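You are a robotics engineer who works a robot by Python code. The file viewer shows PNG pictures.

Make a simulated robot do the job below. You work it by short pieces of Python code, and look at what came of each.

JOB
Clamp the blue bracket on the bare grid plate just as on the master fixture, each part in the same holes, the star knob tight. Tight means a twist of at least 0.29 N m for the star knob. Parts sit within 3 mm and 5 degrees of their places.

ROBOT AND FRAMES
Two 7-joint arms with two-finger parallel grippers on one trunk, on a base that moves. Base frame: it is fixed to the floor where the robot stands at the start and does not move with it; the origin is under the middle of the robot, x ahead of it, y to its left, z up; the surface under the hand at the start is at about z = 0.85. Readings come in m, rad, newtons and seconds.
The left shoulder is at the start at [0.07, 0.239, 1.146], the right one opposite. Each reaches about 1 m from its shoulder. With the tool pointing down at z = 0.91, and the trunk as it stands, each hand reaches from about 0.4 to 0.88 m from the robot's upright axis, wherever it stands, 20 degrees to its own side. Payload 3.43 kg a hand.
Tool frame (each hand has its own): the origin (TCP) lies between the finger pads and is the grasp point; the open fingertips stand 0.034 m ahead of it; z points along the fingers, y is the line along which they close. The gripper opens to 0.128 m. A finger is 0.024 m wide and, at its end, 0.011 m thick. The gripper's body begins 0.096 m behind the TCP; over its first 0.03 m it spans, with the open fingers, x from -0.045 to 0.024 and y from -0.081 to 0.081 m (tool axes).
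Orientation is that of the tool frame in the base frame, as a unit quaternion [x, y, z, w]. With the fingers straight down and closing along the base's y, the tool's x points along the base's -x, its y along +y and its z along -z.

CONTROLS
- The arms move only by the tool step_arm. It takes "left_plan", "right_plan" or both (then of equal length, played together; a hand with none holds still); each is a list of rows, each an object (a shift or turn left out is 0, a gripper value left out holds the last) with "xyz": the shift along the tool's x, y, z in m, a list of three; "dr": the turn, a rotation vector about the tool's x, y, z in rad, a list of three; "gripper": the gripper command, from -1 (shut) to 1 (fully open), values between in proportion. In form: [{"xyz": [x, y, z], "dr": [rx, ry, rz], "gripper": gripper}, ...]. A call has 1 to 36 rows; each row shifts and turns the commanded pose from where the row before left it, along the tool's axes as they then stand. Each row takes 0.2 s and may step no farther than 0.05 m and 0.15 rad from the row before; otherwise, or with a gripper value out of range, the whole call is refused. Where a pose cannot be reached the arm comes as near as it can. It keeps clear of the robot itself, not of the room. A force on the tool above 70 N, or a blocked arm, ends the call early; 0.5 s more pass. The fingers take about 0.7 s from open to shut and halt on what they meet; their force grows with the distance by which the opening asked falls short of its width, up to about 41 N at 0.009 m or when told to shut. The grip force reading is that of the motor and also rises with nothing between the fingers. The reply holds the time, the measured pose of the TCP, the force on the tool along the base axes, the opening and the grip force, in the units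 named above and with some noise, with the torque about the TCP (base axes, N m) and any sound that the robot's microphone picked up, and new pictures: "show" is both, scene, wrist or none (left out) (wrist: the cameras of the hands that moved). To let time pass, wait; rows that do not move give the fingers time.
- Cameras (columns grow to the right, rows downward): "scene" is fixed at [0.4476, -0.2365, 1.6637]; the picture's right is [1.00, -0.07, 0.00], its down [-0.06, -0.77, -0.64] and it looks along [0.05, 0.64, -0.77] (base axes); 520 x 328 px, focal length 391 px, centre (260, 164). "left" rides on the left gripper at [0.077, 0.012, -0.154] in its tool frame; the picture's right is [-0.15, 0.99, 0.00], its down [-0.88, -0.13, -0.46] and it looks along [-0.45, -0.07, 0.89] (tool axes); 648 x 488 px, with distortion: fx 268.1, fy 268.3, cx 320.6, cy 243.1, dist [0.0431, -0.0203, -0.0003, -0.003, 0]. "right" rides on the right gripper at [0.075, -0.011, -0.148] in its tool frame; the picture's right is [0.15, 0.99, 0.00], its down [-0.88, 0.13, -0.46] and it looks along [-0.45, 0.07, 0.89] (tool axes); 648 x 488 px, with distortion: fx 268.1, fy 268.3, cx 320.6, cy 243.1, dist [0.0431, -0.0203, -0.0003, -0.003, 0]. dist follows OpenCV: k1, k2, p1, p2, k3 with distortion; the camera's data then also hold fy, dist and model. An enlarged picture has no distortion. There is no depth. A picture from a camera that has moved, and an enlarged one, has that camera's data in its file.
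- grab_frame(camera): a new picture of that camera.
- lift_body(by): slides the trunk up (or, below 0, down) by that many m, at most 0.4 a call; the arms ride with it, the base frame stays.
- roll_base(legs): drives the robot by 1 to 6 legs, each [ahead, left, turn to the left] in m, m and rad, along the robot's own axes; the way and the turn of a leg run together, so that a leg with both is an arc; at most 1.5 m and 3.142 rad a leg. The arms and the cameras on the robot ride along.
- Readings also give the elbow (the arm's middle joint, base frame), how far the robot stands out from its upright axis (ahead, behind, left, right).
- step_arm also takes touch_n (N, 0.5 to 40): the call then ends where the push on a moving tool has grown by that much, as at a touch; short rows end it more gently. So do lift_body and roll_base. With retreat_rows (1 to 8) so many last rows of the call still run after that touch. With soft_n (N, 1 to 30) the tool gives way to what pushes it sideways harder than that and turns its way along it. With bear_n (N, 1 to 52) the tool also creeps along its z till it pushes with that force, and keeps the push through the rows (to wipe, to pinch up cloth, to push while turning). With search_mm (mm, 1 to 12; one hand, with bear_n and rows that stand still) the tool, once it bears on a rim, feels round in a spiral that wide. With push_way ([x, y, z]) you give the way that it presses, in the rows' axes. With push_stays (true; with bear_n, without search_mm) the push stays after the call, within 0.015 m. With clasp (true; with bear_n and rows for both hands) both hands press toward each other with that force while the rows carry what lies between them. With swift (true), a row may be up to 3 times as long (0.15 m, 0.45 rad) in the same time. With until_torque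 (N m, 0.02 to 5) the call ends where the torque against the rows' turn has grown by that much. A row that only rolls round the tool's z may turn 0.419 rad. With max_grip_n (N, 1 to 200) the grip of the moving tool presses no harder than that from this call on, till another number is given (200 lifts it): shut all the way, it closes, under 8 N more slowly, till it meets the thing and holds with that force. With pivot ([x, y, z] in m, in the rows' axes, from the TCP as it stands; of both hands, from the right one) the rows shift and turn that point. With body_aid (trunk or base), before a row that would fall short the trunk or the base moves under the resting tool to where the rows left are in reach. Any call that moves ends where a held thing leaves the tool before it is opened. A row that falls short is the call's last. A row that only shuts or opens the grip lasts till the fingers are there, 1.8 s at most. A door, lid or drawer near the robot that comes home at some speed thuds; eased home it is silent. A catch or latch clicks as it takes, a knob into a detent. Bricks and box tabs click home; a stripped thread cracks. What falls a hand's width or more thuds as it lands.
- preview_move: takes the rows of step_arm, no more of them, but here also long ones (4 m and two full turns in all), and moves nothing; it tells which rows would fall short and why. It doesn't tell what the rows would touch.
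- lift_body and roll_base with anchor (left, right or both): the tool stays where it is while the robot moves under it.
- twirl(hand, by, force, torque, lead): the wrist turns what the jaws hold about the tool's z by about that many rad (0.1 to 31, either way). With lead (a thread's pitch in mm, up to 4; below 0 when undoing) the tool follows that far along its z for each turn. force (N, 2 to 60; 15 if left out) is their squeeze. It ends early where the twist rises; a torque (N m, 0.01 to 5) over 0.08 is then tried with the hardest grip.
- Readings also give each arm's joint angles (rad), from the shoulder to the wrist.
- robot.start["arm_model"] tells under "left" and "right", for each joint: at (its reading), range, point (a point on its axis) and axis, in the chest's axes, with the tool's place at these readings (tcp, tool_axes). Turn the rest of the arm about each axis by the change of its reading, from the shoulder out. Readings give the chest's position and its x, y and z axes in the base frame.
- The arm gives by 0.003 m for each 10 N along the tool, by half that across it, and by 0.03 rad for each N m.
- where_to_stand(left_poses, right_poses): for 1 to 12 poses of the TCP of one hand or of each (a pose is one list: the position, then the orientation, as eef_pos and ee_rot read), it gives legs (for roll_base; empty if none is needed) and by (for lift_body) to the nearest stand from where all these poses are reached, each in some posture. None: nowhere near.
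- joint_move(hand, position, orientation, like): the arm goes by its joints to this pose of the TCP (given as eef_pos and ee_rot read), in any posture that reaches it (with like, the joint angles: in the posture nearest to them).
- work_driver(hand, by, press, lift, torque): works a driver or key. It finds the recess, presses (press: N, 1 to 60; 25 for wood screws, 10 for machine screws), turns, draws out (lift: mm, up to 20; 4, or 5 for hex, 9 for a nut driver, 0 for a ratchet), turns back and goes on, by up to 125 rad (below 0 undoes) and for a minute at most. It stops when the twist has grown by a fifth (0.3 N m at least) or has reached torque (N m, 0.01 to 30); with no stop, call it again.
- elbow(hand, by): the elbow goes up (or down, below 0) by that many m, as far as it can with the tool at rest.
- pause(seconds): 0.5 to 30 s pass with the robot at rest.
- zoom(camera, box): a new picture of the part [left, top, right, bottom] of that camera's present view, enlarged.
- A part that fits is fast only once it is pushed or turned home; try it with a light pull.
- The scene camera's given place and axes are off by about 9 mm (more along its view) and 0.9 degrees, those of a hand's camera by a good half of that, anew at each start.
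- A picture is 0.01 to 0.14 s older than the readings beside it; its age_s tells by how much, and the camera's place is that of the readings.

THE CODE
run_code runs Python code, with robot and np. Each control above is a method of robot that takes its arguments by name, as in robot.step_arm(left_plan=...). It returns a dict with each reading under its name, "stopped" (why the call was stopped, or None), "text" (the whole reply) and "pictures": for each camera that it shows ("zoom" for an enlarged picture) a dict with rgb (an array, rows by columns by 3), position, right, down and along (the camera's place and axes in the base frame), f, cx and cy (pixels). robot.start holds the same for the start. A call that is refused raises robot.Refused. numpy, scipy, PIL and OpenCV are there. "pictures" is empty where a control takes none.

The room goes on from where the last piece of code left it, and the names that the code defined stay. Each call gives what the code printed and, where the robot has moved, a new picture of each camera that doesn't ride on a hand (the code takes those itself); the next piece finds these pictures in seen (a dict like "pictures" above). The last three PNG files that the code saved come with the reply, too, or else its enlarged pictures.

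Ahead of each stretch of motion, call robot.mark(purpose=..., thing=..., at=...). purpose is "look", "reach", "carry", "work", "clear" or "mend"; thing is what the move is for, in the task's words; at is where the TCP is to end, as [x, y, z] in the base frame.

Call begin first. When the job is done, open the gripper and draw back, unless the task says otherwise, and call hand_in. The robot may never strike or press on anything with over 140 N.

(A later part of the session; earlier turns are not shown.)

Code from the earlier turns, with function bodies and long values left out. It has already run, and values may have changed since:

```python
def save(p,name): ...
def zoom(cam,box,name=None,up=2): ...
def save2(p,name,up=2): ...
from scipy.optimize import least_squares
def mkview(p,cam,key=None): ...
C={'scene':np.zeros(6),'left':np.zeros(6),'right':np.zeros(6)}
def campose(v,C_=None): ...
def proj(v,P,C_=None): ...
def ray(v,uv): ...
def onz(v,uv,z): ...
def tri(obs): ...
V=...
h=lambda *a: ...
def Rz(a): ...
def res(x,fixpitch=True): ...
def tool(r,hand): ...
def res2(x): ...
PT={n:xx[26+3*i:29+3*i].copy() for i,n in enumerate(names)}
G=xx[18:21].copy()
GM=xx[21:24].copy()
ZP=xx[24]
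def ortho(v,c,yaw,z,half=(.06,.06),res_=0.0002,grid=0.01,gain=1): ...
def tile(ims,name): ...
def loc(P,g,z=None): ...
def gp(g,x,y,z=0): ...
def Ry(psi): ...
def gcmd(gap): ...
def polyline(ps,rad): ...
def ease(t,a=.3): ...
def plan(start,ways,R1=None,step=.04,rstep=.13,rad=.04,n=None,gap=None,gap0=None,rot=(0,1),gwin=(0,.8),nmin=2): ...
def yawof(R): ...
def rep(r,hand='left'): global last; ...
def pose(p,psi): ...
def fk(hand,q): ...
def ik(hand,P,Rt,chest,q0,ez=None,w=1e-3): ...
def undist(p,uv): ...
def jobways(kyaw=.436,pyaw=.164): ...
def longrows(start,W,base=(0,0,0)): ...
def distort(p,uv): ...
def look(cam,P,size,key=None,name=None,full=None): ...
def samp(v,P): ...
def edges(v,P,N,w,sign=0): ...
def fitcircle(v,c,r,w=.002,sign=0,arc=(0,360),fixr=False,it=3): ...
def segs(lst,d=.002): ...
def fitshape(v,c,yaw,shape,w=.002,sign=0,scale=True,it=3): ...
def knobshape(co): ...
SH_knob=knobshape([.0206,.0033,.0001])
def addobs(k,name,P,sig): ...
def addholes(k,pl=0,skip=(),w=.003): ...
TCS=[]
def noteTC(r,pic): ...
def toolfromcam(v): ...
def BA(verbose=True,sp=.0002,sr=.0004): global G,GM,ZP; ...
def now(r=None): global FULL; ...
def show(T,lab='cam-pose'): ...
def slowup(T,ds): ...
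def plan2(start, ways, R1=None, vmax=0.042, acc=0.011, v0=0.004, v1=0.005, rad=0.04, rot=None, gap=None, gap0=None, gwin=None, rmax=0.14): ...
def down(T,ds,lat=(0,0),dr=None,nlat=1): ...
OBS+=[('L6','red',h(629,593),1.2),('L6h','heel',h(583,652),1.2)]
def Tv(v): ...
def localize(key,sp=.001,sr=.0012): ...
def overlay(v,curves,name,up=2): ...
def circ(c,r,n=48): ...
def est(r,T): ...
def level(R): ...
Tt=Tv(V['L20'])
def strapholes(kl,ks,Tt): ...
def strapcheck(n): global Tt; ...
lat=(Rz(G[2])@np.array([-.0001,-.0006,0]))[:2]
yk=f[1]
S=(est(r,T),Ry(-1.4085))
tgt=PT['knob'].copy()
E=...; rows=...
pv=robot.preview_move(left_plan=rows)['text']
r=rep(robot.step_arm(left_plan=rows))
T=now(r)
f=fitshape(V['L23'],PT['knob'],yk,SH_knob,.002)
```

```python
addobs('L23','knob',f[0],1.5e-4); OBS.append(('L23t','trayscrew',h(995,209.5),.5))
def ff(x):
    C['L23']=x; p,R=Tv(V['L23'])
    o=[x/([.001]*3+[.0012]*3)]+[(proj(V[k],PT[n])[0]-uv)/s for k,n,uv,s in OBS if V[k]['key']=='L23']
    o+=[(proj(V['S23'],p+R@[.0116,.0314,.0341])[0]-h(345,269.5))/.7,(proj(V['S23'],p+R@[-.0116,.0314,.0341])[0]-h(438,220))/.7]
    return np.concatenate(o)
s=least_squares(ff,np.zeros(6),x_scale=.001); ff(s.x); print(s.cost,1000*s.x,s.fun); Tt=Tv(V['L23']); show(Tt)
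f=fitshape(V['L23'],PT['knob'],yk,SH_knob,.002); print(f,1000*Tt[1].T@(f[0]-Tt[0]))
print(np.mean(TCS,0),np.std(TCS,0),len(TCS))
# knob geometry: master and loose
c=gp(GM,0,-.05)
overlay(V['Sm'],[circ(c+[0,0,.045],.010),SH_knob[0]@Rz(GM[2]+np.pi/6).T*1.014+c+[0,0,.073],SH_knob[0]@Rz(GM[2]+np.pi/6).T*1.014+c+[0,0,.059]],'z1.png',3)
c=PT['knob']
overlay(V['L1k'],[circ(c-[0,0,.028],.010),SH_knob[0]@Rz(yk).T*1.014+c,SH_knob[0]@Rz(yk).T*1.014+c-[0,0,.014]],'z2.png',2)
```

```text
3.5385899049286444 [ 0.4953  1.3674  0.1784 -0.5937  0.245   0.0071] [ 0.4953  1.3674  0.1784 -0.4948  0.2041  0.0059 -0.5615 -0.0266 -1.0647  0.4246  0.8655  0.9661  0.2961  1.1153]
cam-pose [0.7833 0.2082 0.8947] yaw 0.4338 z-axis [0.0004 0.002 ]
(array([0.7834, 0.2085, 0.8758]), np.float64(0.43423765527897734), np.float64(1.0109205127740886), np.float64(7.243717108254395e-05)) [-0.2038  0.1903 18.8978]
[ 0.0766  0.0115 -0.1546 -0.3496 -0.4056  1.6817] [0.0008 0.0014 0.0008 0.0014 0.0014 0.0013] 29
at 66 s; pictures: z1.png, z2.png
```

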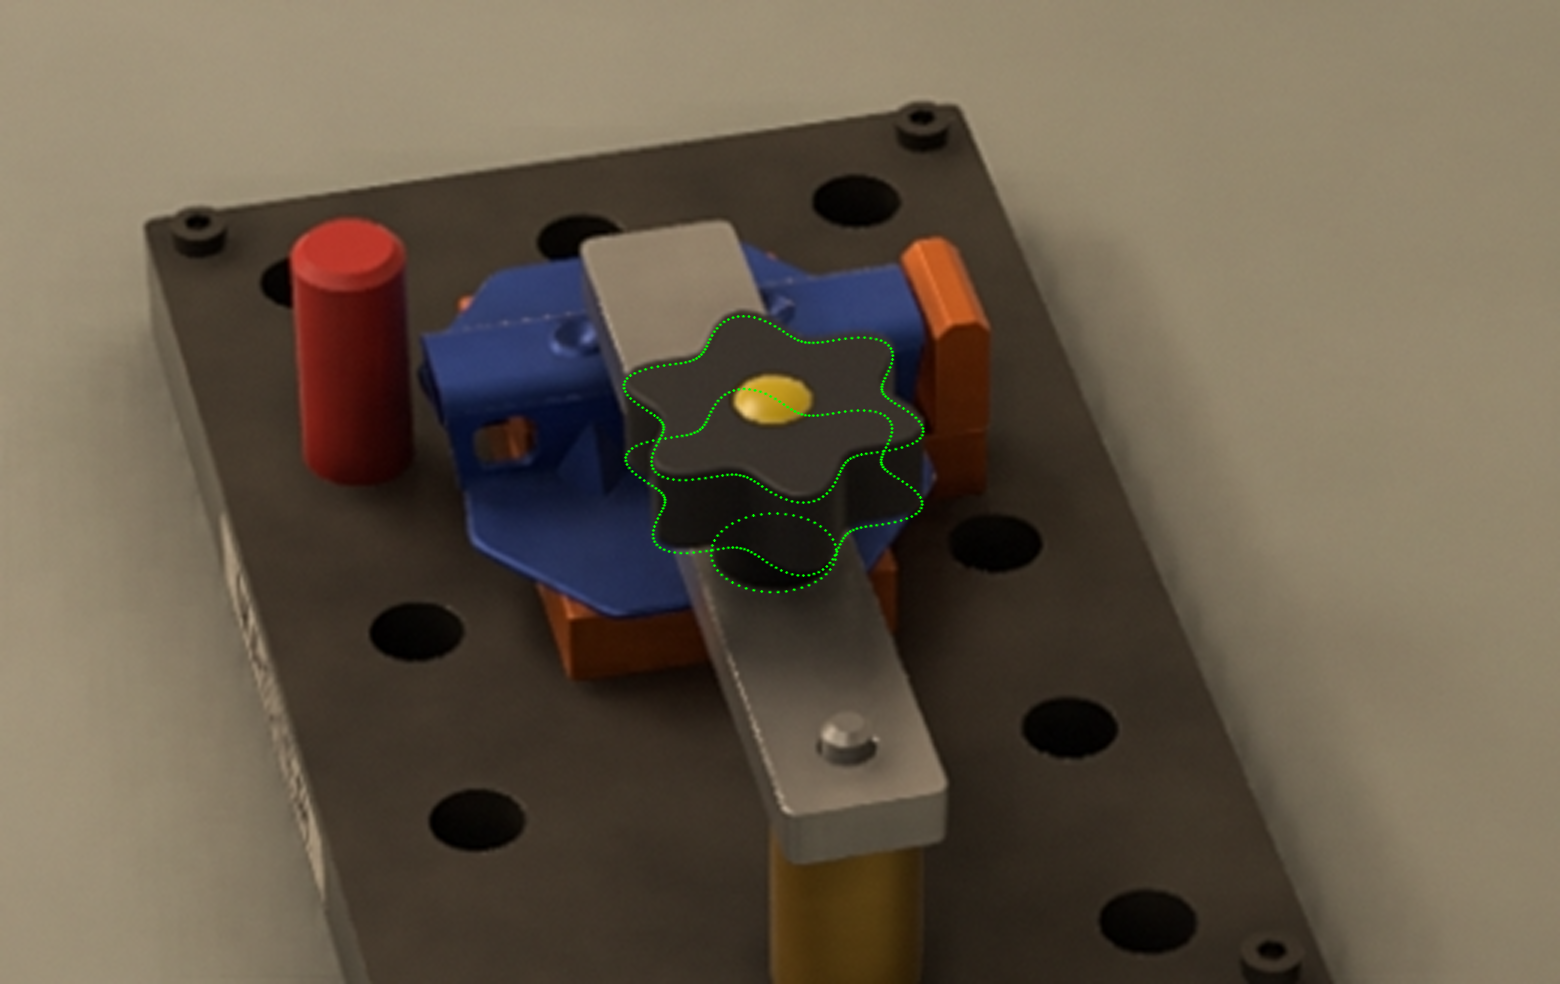

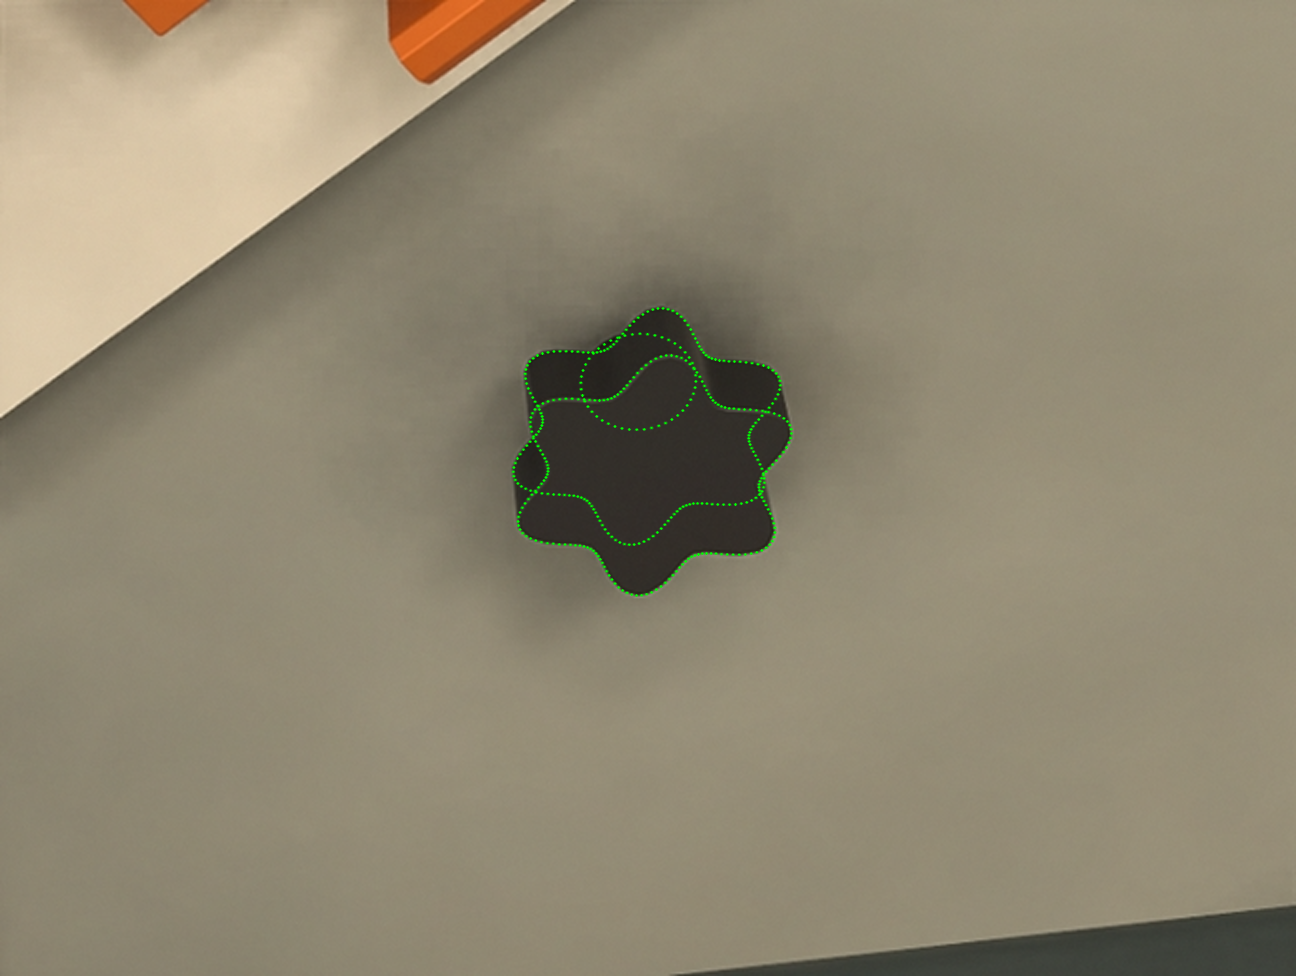

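```python
r=rep(robot.step_arm(left_plan=[{'gripper':-1}])); T=now(r); show(T)
V['L24']=look('left',PT['knob'],.04,'L24',full=FULL)
f=fitshape(V['L24'],T[0]+T[1]@[0,0,.019],yk,SH_knob,.002); offk=T[1].T@(f[0]-T[0]); print(f,1000*offk)
assert .038<r['left_finger_gap']<.046 and np.linalg.norm(r['left_ft_force'])<10 and np.linalg.norm(offk[:2])<.0015
S=(np.array([.7833,.2083,.8943]),Ry(.4337))
tgt=gp(G,0,-.05,.0525+.007+.028+.019)
rows,E=plan2(S,[[S[0][0],S[0][1],.995],[tgt[0],tgt[1],1.0],tgt],Ry(G[2]+np.pi/2),rad=[.075,.024],acc=.008,rot=(.03,.02))
print(len(rows)); pv=robot.preview_move(left_plan=rows)['text']; print(pv); assert 'every row' in pv
robot.mark(purpose='carry',thing='star knob',at=[tgt[0],tgt[1],tgt[2]-.008])
r=rep(robot.step_arm(left_plan=rows)); T=now(r); show(E,'aim'); show(T); print(r['left_joint angles'],r['left_elbow'])
def knobcheck(n,dz=.019,kyaw=None):
    global Tt
    V[f'S{n}']=look('scene',gp(G,0,-.05,.06),.04,name='z2.png')
    V[f'L{n}a']=look('left',gp(G,0,-.05)+T[1]@[.015,0,0],.11,f'L{n}','z3.png',full=FULL)
    V[f'L{n}']=look('left',T[0]-[0,0,.025],.04,f'L{n}','z1.png',full=FULL)
    addholes(f'L{n}a',skip=[(1,0),(0,3),(1,2),(1,3)]); localize(f'L{n}'); Tt=Tv(V[f'L{n}']); show(Tt); print('TCP in plate',1000*loc(Tt[0],G))
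    y0=yawof(Tt[1]) if kyaw is None else kyaw
    a=fitshape(V[f'L{n}'],Tt[0]+Tt[1]@[0,0,dz],y0,SH_knob,.002); b=fitshape(V[f'S{n}'],a[0],a[1],SH_knob,.0015)
    print('hand',1000*loc(a[0],G),np.array(a[1:]),'in tool',1000*Tt[1].T@(a[0]-Tt[0])); print('scene',1000*loc(b[0],G),np.array(b[1:]))
    P,e=tri([(V[f'L{n}'],proj(V[f'L{n}'],a[0])[0]),(V[f'S{n}'],proj(V[f'S{n}'],b[0])[0])]); print('tri',1000*loc(P,G),e)
knobcheck(25)
```

```text
t 66.8 stop None | p [0.7843 0.2091 0.8951] yaw 0.4356 z-axis [-0.0024  0.0015] F [-0.5, 0.3, 1.4] T [-0.02, -0.01, -0.01] gap 0.0403 gf 40.8
    ["left joints allow a turn about the tool's z of: [4.189, -1.745]"]
cam-pose [0.7837 0.2071 0.8954] yaw 0.4341 z-axis [-0.0013  0.0007]
(array([0.7839, 0.2073, 0.8764]), np.float64(0.4363525448013524), np.float64(1.0079246417797576), np.float64(0.00012605498831129124)) [-0.2454  0.1014 18.9999]
16
every row is in reach
t 70.5 stop None | p [0.4818 0.4056 0.9746] yaw 1.7321 z-axis [ 0. -0.] F [-0.3, 0.3, -0.7] T [-0.01, -0.02, 0.0] gap 0.0403 gf 41.5
    ["left joints allow a turn about the tool's z of: [5.411, -0.349]"]
aim [0.4831 0.4067 0.9758] yaw 1.7313 z-axis [0. 0.]
cam-pose [0.4837 0.4052 0.9747] yaw 1.7305 z-axis [-0.0024 -0.001 ]
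[1.426, 1.888, -1.255, 2.274, 1.719, -1.677, 2.52] [0.22, 0.6184, 1.173]
L25 4 cost 1.7 [ 0.26 -0.13 -0.22  0.19  0.11 -0.03]
cam-pose [0.4835 0.405  0.9748] yaw 1.7306 z-axis [-0.0025 -0.0012]
TCP in plate [  0.0465 -51.8053 105.532 ]
hand [ -0.1092 -51.6416  86.5321] [1.733  1.0099 0.0001] in tool [-0.1776  0.1052 19.0001]
scene [ -0.2554 -51.5699  86.5321] [1.7243 1.0083 0.0002]
tri [ -0.1867 -51.6291  86.5653] [0.08, 0.08]
at 71 s; pictures: scene, z2.png, z3.png, z1.png
```

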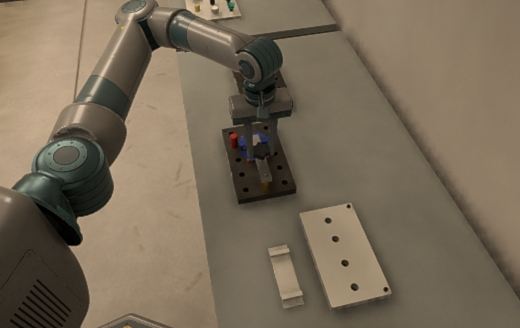

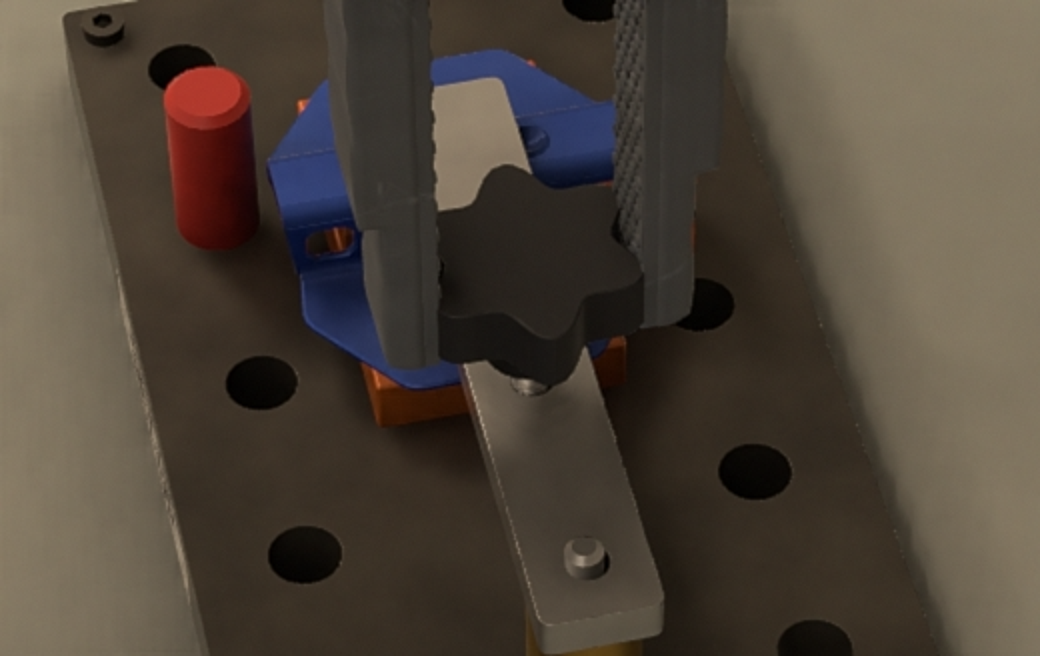

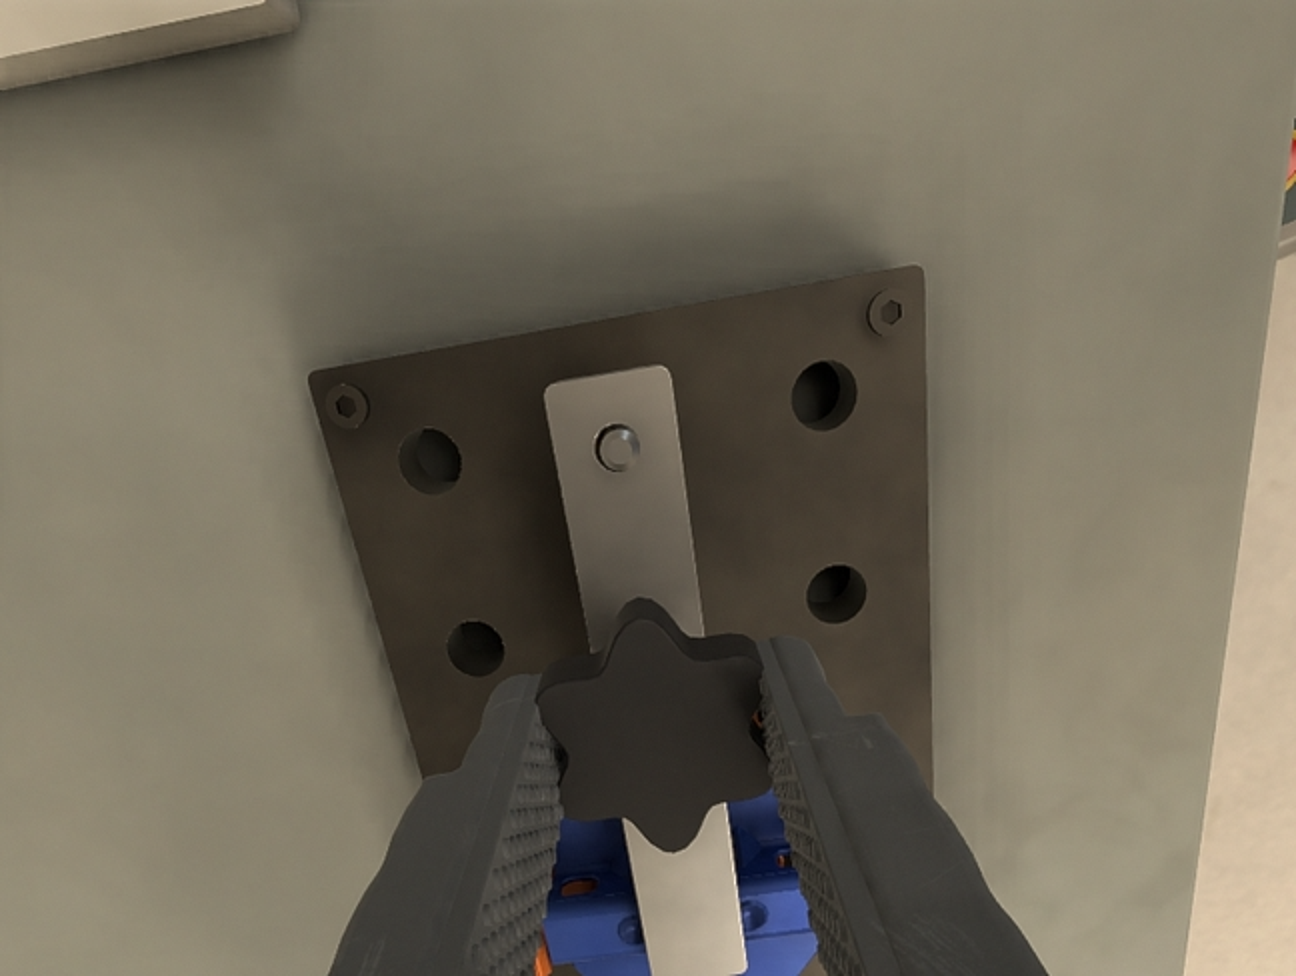

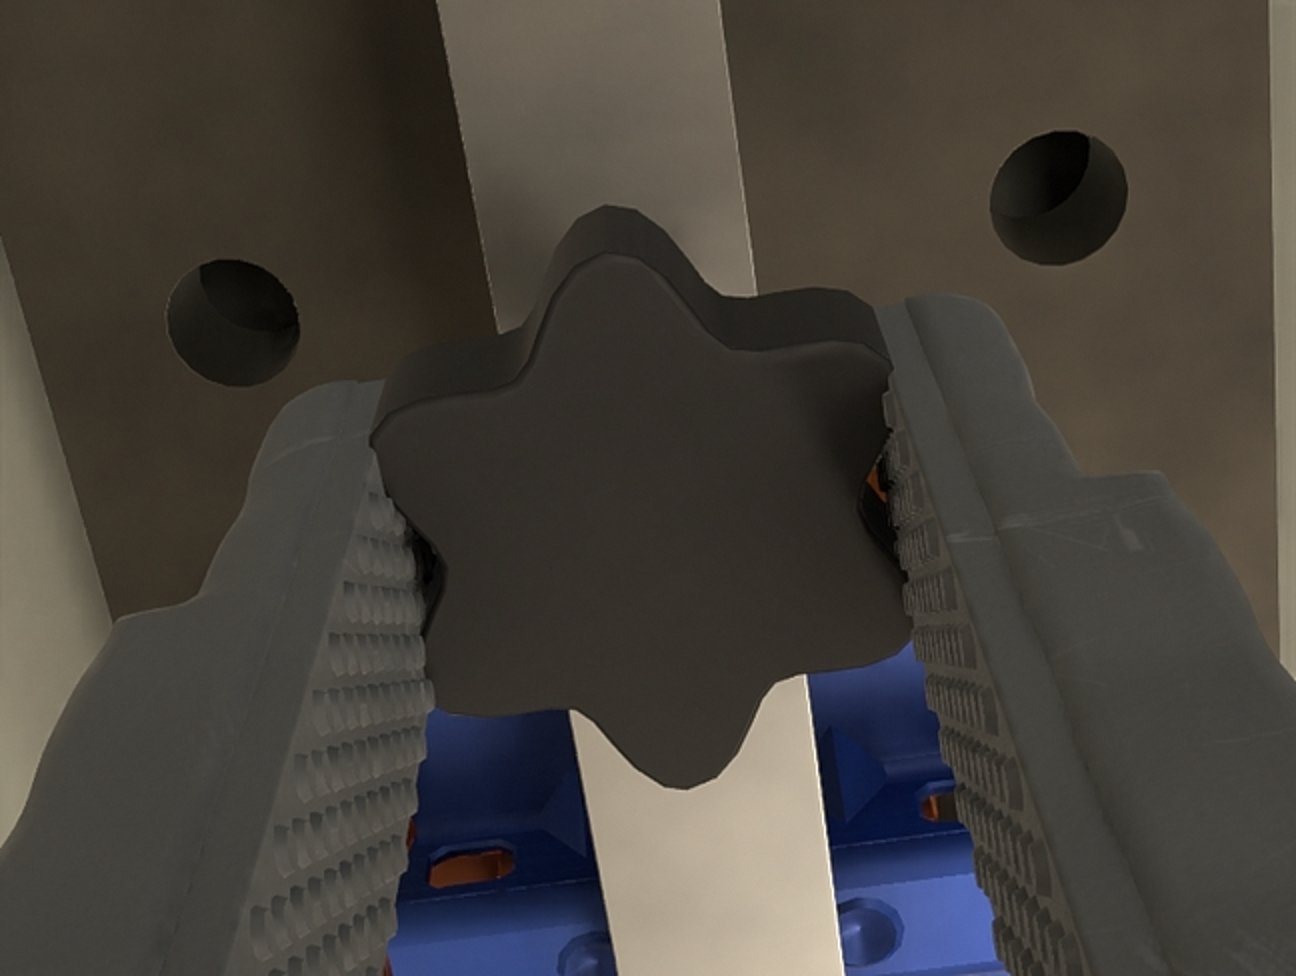

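```python
lat=(Rz(G[2])@np.array([.0001,.0016,0]))[:2]
r=rep(robot.step_arm(left_plan=down((T[0],Ry(1.731)),[.0015,.0015,.0015,.0015,.0015,.0015,.001,.001,.001],lat=lat,nlat=2),touch_n=4)); T=now(r); show(T)
knobcheck(26)
```

```text
t 72.4 stop stopped in row 7 (left hand): the force on the tool changed by as much as was asked; the commanded pose now lies on the row's line, as far along as the tool got | p [0.481  0.4077 0.9692] yaw 1.7293 z-axis [-0.0013 -0.0015] F [-1.4, -1.3, 0.7] T [0.0, 0.01, 0.0] gap 0.0403 gf 40.7
    ["left joints allow a turn about the tool's z of: [5.411, -0.524]", "stopped in row 7 (left hand): the force on the tool changed by as much as was asked; the commanded pose now lies on the row's line, as far along as the tool got"]
cam-pose [0.4838 0.4059 0.9682] yaw 1.7299 z-axis [-0.0044  0.0001]
L26 4 cost 1.8 [ 0.21  0.65  0.39 -0.13 -0.18  0.15]
cam-pose [0.4836 0.4067 0.9682] yaw 1.7296 z-axis [-0.0043  0.0002]
TCP in plate [  0.4576 -50.1092  98.8794]
hand [  0.3272 -50.0335  79.8796] [1.7325 1.0098 0.0001] in tool [-0.0592  0.0511 19.0003]
scene [ -0.0204 -49.8733  79.8796] [1.725  1.0058 0.0002]
tri [  0.1458 -49.9925  79.9337] [0.19, 0.19]
at 72 s; pictures: scene, z2.png, z3.png, z1.png
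```

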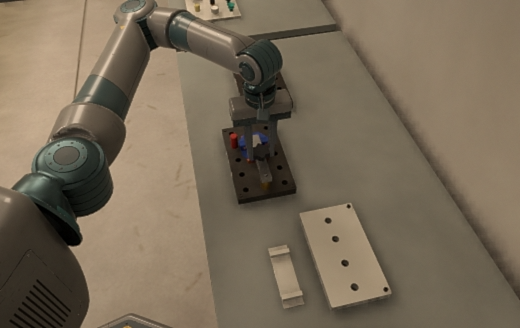

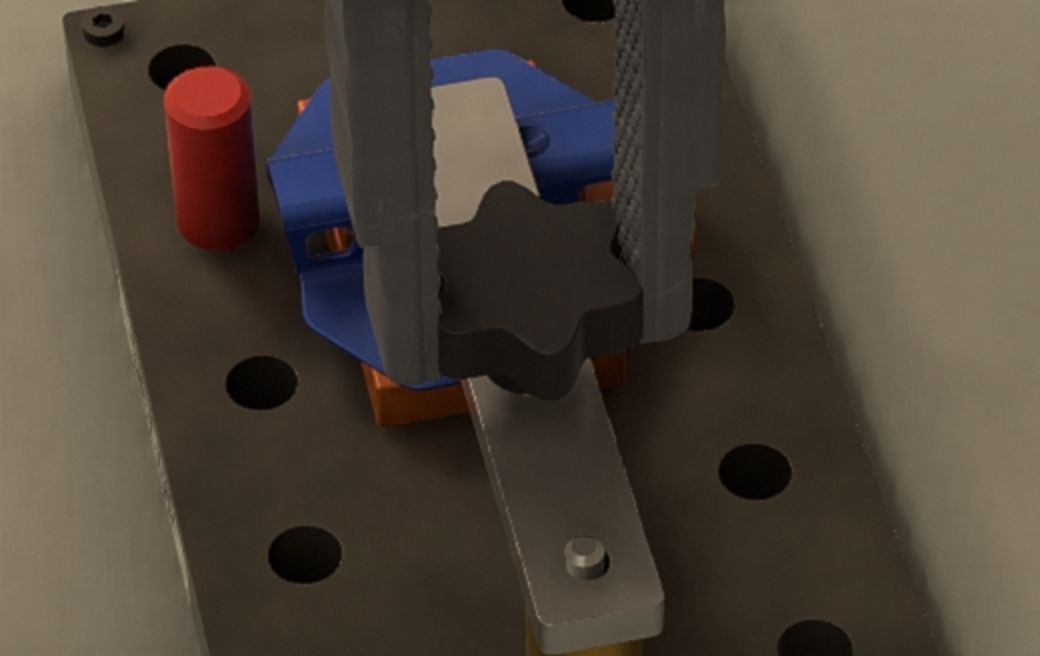

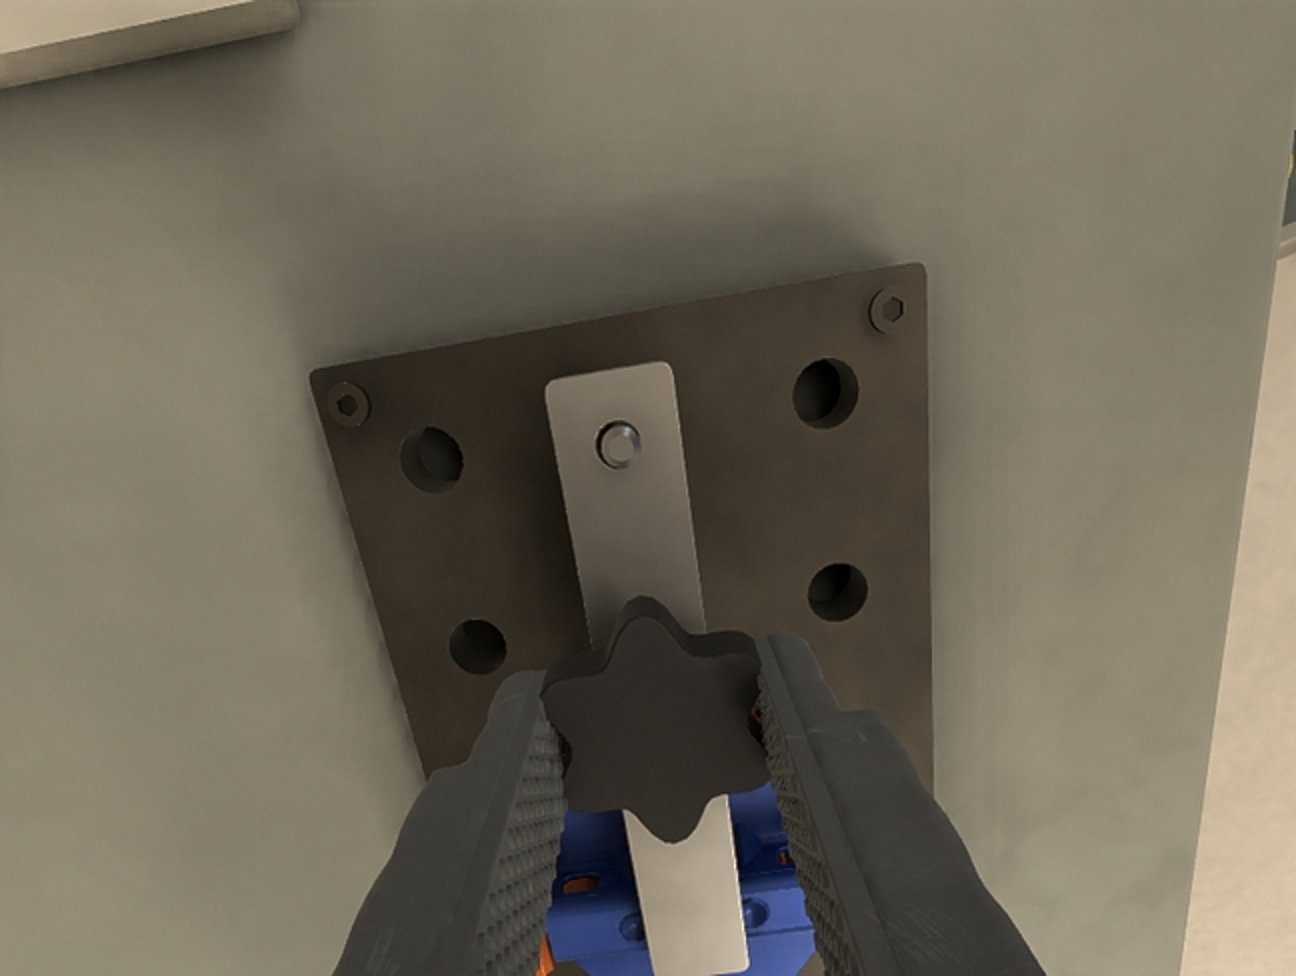

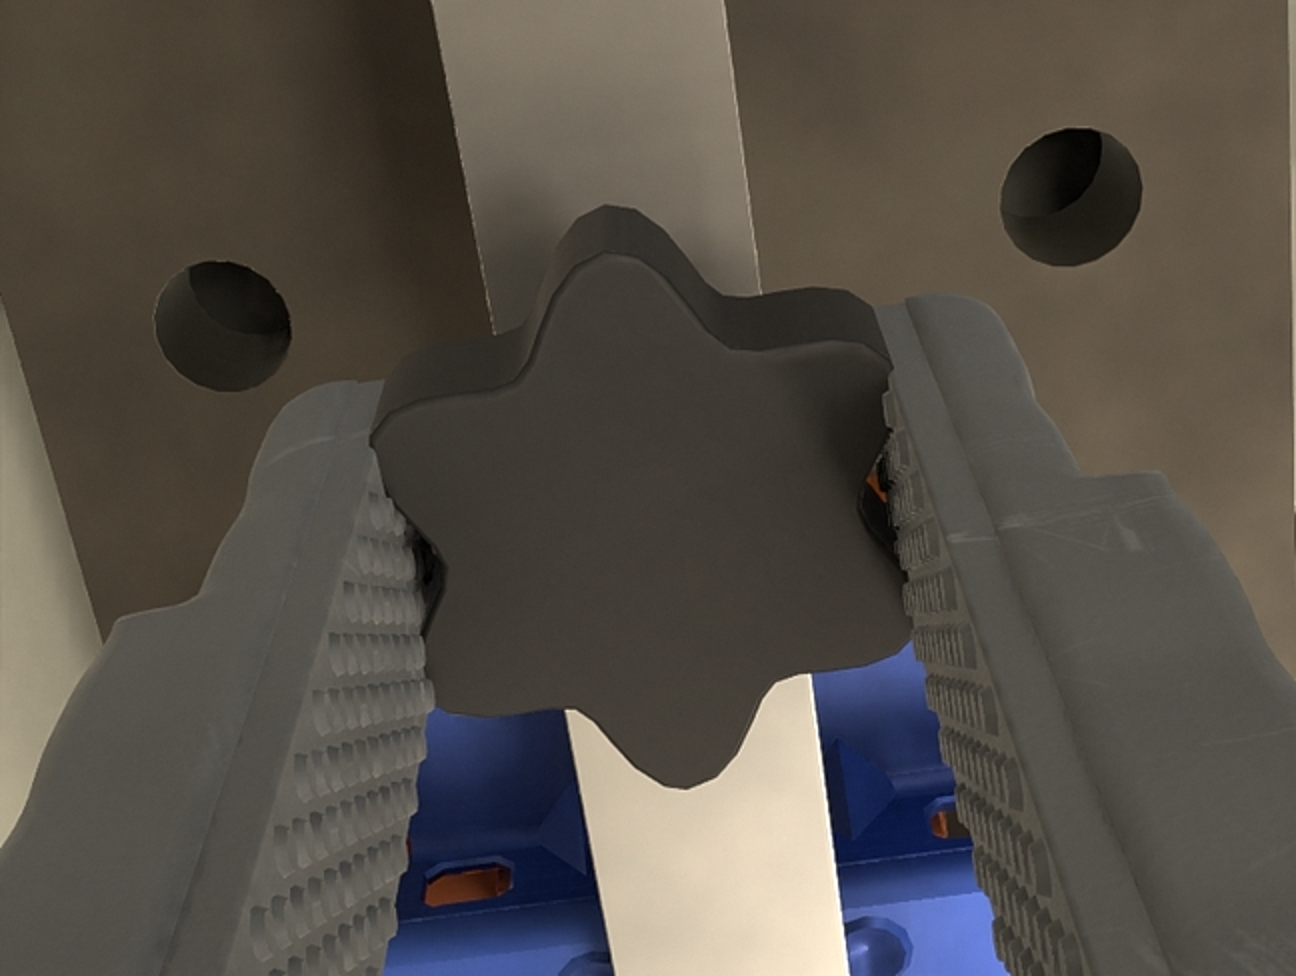

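```python
robot.mark(purpose='work',thing='star knob',at=gp(G,0,-.05,.092).tolist())
A=np.pi*5/3
def roll(a,n): return [{'dr':[0,0,float(a/n)]} for _ in range(n)]
rows=roll(A,15)
print(robot.preview_move(left_plan=rows)['text'])
r=rep(robot.step_arm(left_plan=rows,bear_n=5,until_torque=.2)); T=now(r); show(T); print(r['left_joint angles'])
knobcheck(27)
```

```text
every row is in reach
t 76.6 stop None | p [0.4812 0.4076 0.9669] yaw 2.7817 z-axis [-0.0004 -0.002 ] F [-1.6, -2.7, 5.9] T [0.05, -0.02, 0.03] gap 0.0403 gf 41.1
    ["left joints allow a turn about the tool's z of: [0.175, -5.76]"]
cam-pose [0.4816 0.4061 0.9665] yaw 2.7821 z-axis [-0.0023 -0.0021]
[1.297, 1.911, -1.196, 2.272, 1.716, -1.599, -2.73]
L27 6 cost 2.6 [-1.4  -0.67 -0.96  0.48 -0.67 -0.51]
cam-pose [0.4833 0.4069 0.967 ] yaw 2.7823 z-axis [-0.0015 -0.0016]
TCP in plate [  0.1741 -49.843   97.7168]
hand [  0.1251 -49.9927  78.7169] [2.7804 1.0149 0.0001] in tool [ 0.0479  0.1158 19.0002]
scene [ -0.1297 -49.4652  78.7169] [2.7683 1.0177 0.0003]
tri [ -0.0135 -49.8675  78.9075] [0.25, 0.25]
at 77 s; pictures: scene, z2.png, z3.png, z1.png
```

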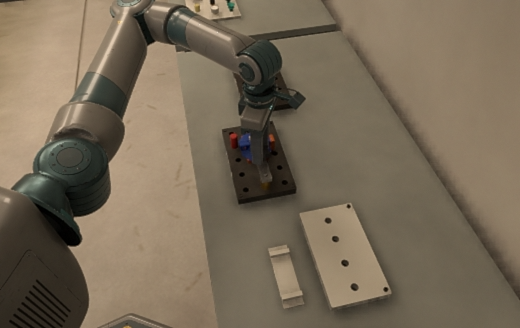

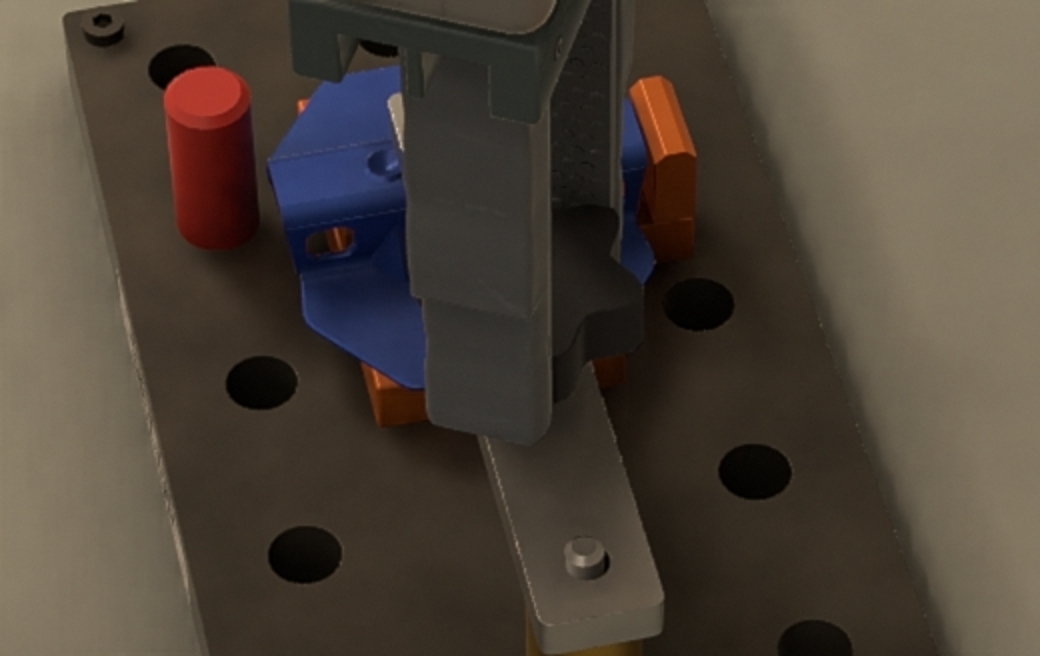

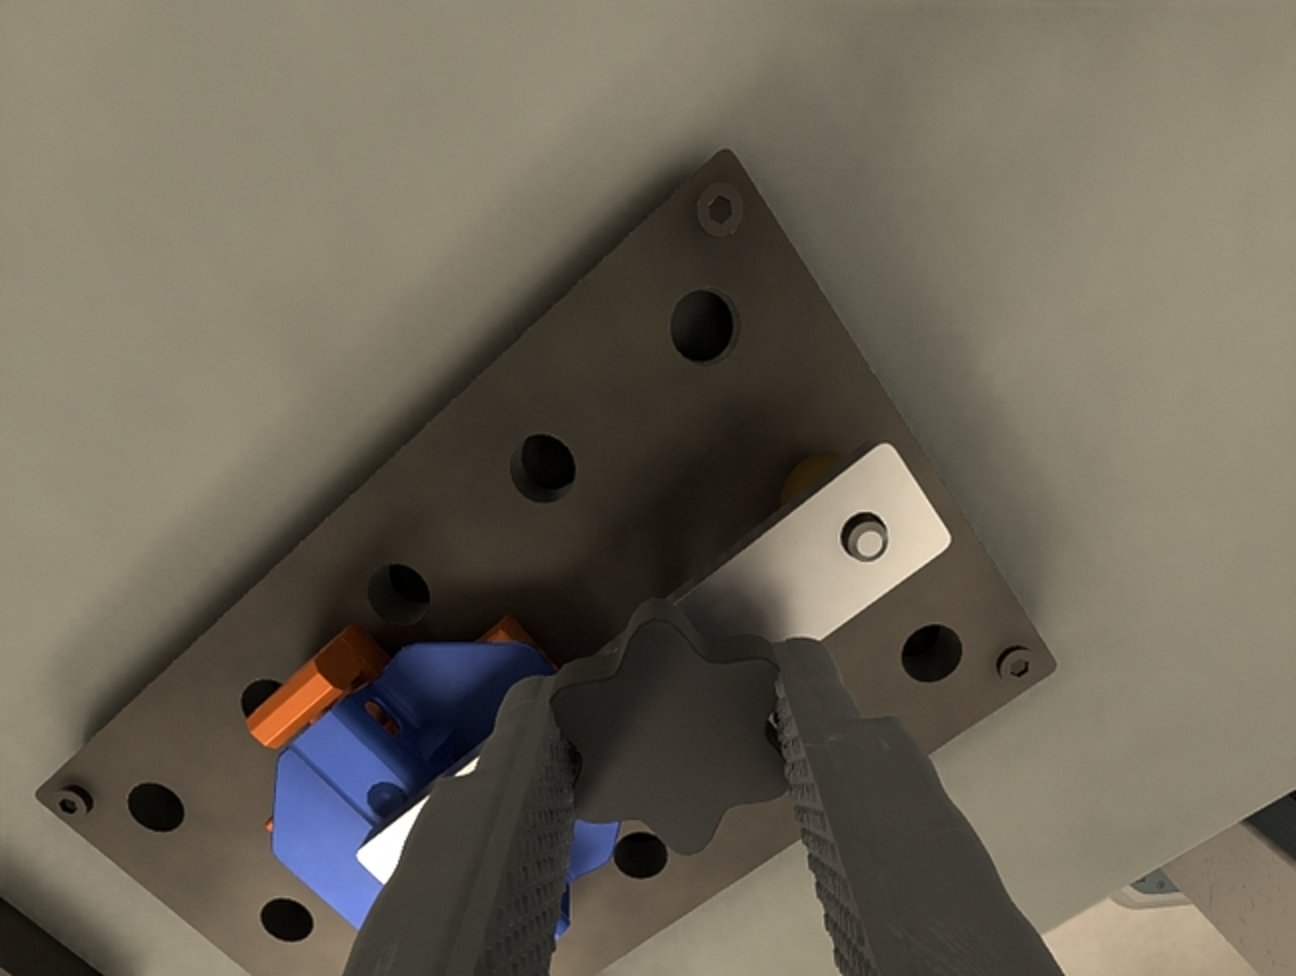

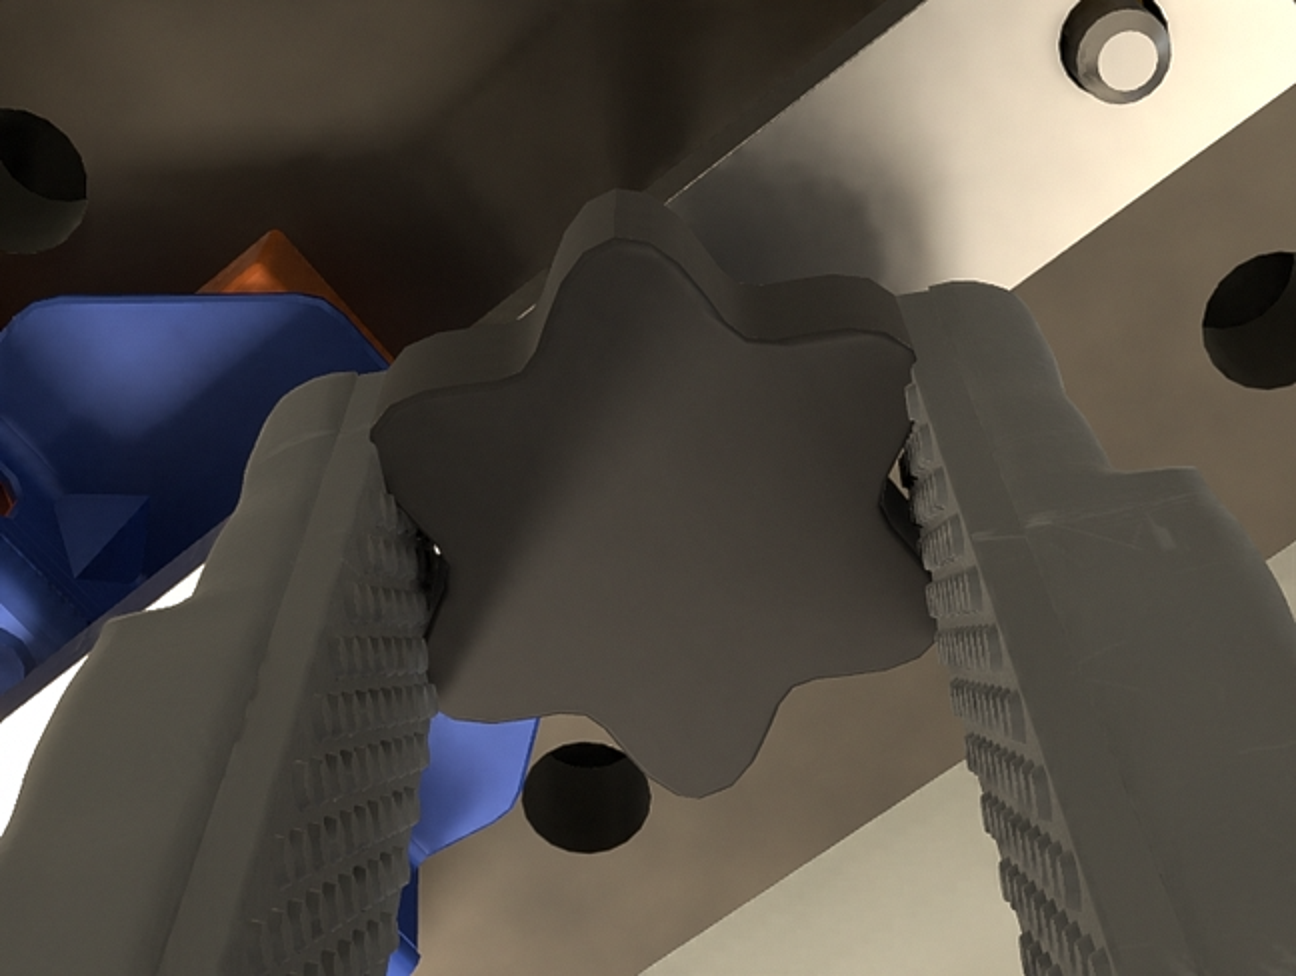

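```python
d=T[1].T@np.array([-.0003,-.0004,.003])
r=rep(robot.step_arm(left_plan=[{'xyz':d.tolist()},{},{}])); T=now(r); show(T)
knobcheck(28)
```

```text
t 77.2 stop None | p [0.4812 0.4076 0.9669] yaw 2.7797 z-axis [-0.0023 -0.0016] F [-2.0, -2.0, -3.9] T [0.01, -0.07, 0.06] gap 0.0403 gf 40.9
    ["left joints allow a turn about the tool's z of: [0.175, -5.76]"]
cam-pose [0.4816 0.4061 0.9665] yaw 2.7803 z-axis [-0.0027 -0.0019]
L28 5 cost 2.3 [-1.36 -0.74 -0.92  0.25 -1.08  0.33]
cam-pose [0.4833 0.4069 0.967 ] yaw 2.7795 z-axis [-0.002  -0.0013]
TCP in plate [  0.1968 -49.8345  97.7072]
hand [  0.1466 -50.0442  78.7073] [2.7775 1.0151 0.0001] in tool [ 0.0885  0.1693 19.0002]
scene [  0.2035 -49.5613  78.7073] [2.7705 1.0056 0.0003]
tri [  0.1967 -50.0694  79.1496] [0.13, 0.13]
at 77 s; pictures: scene, z2.png, z3.png, z1.png
```

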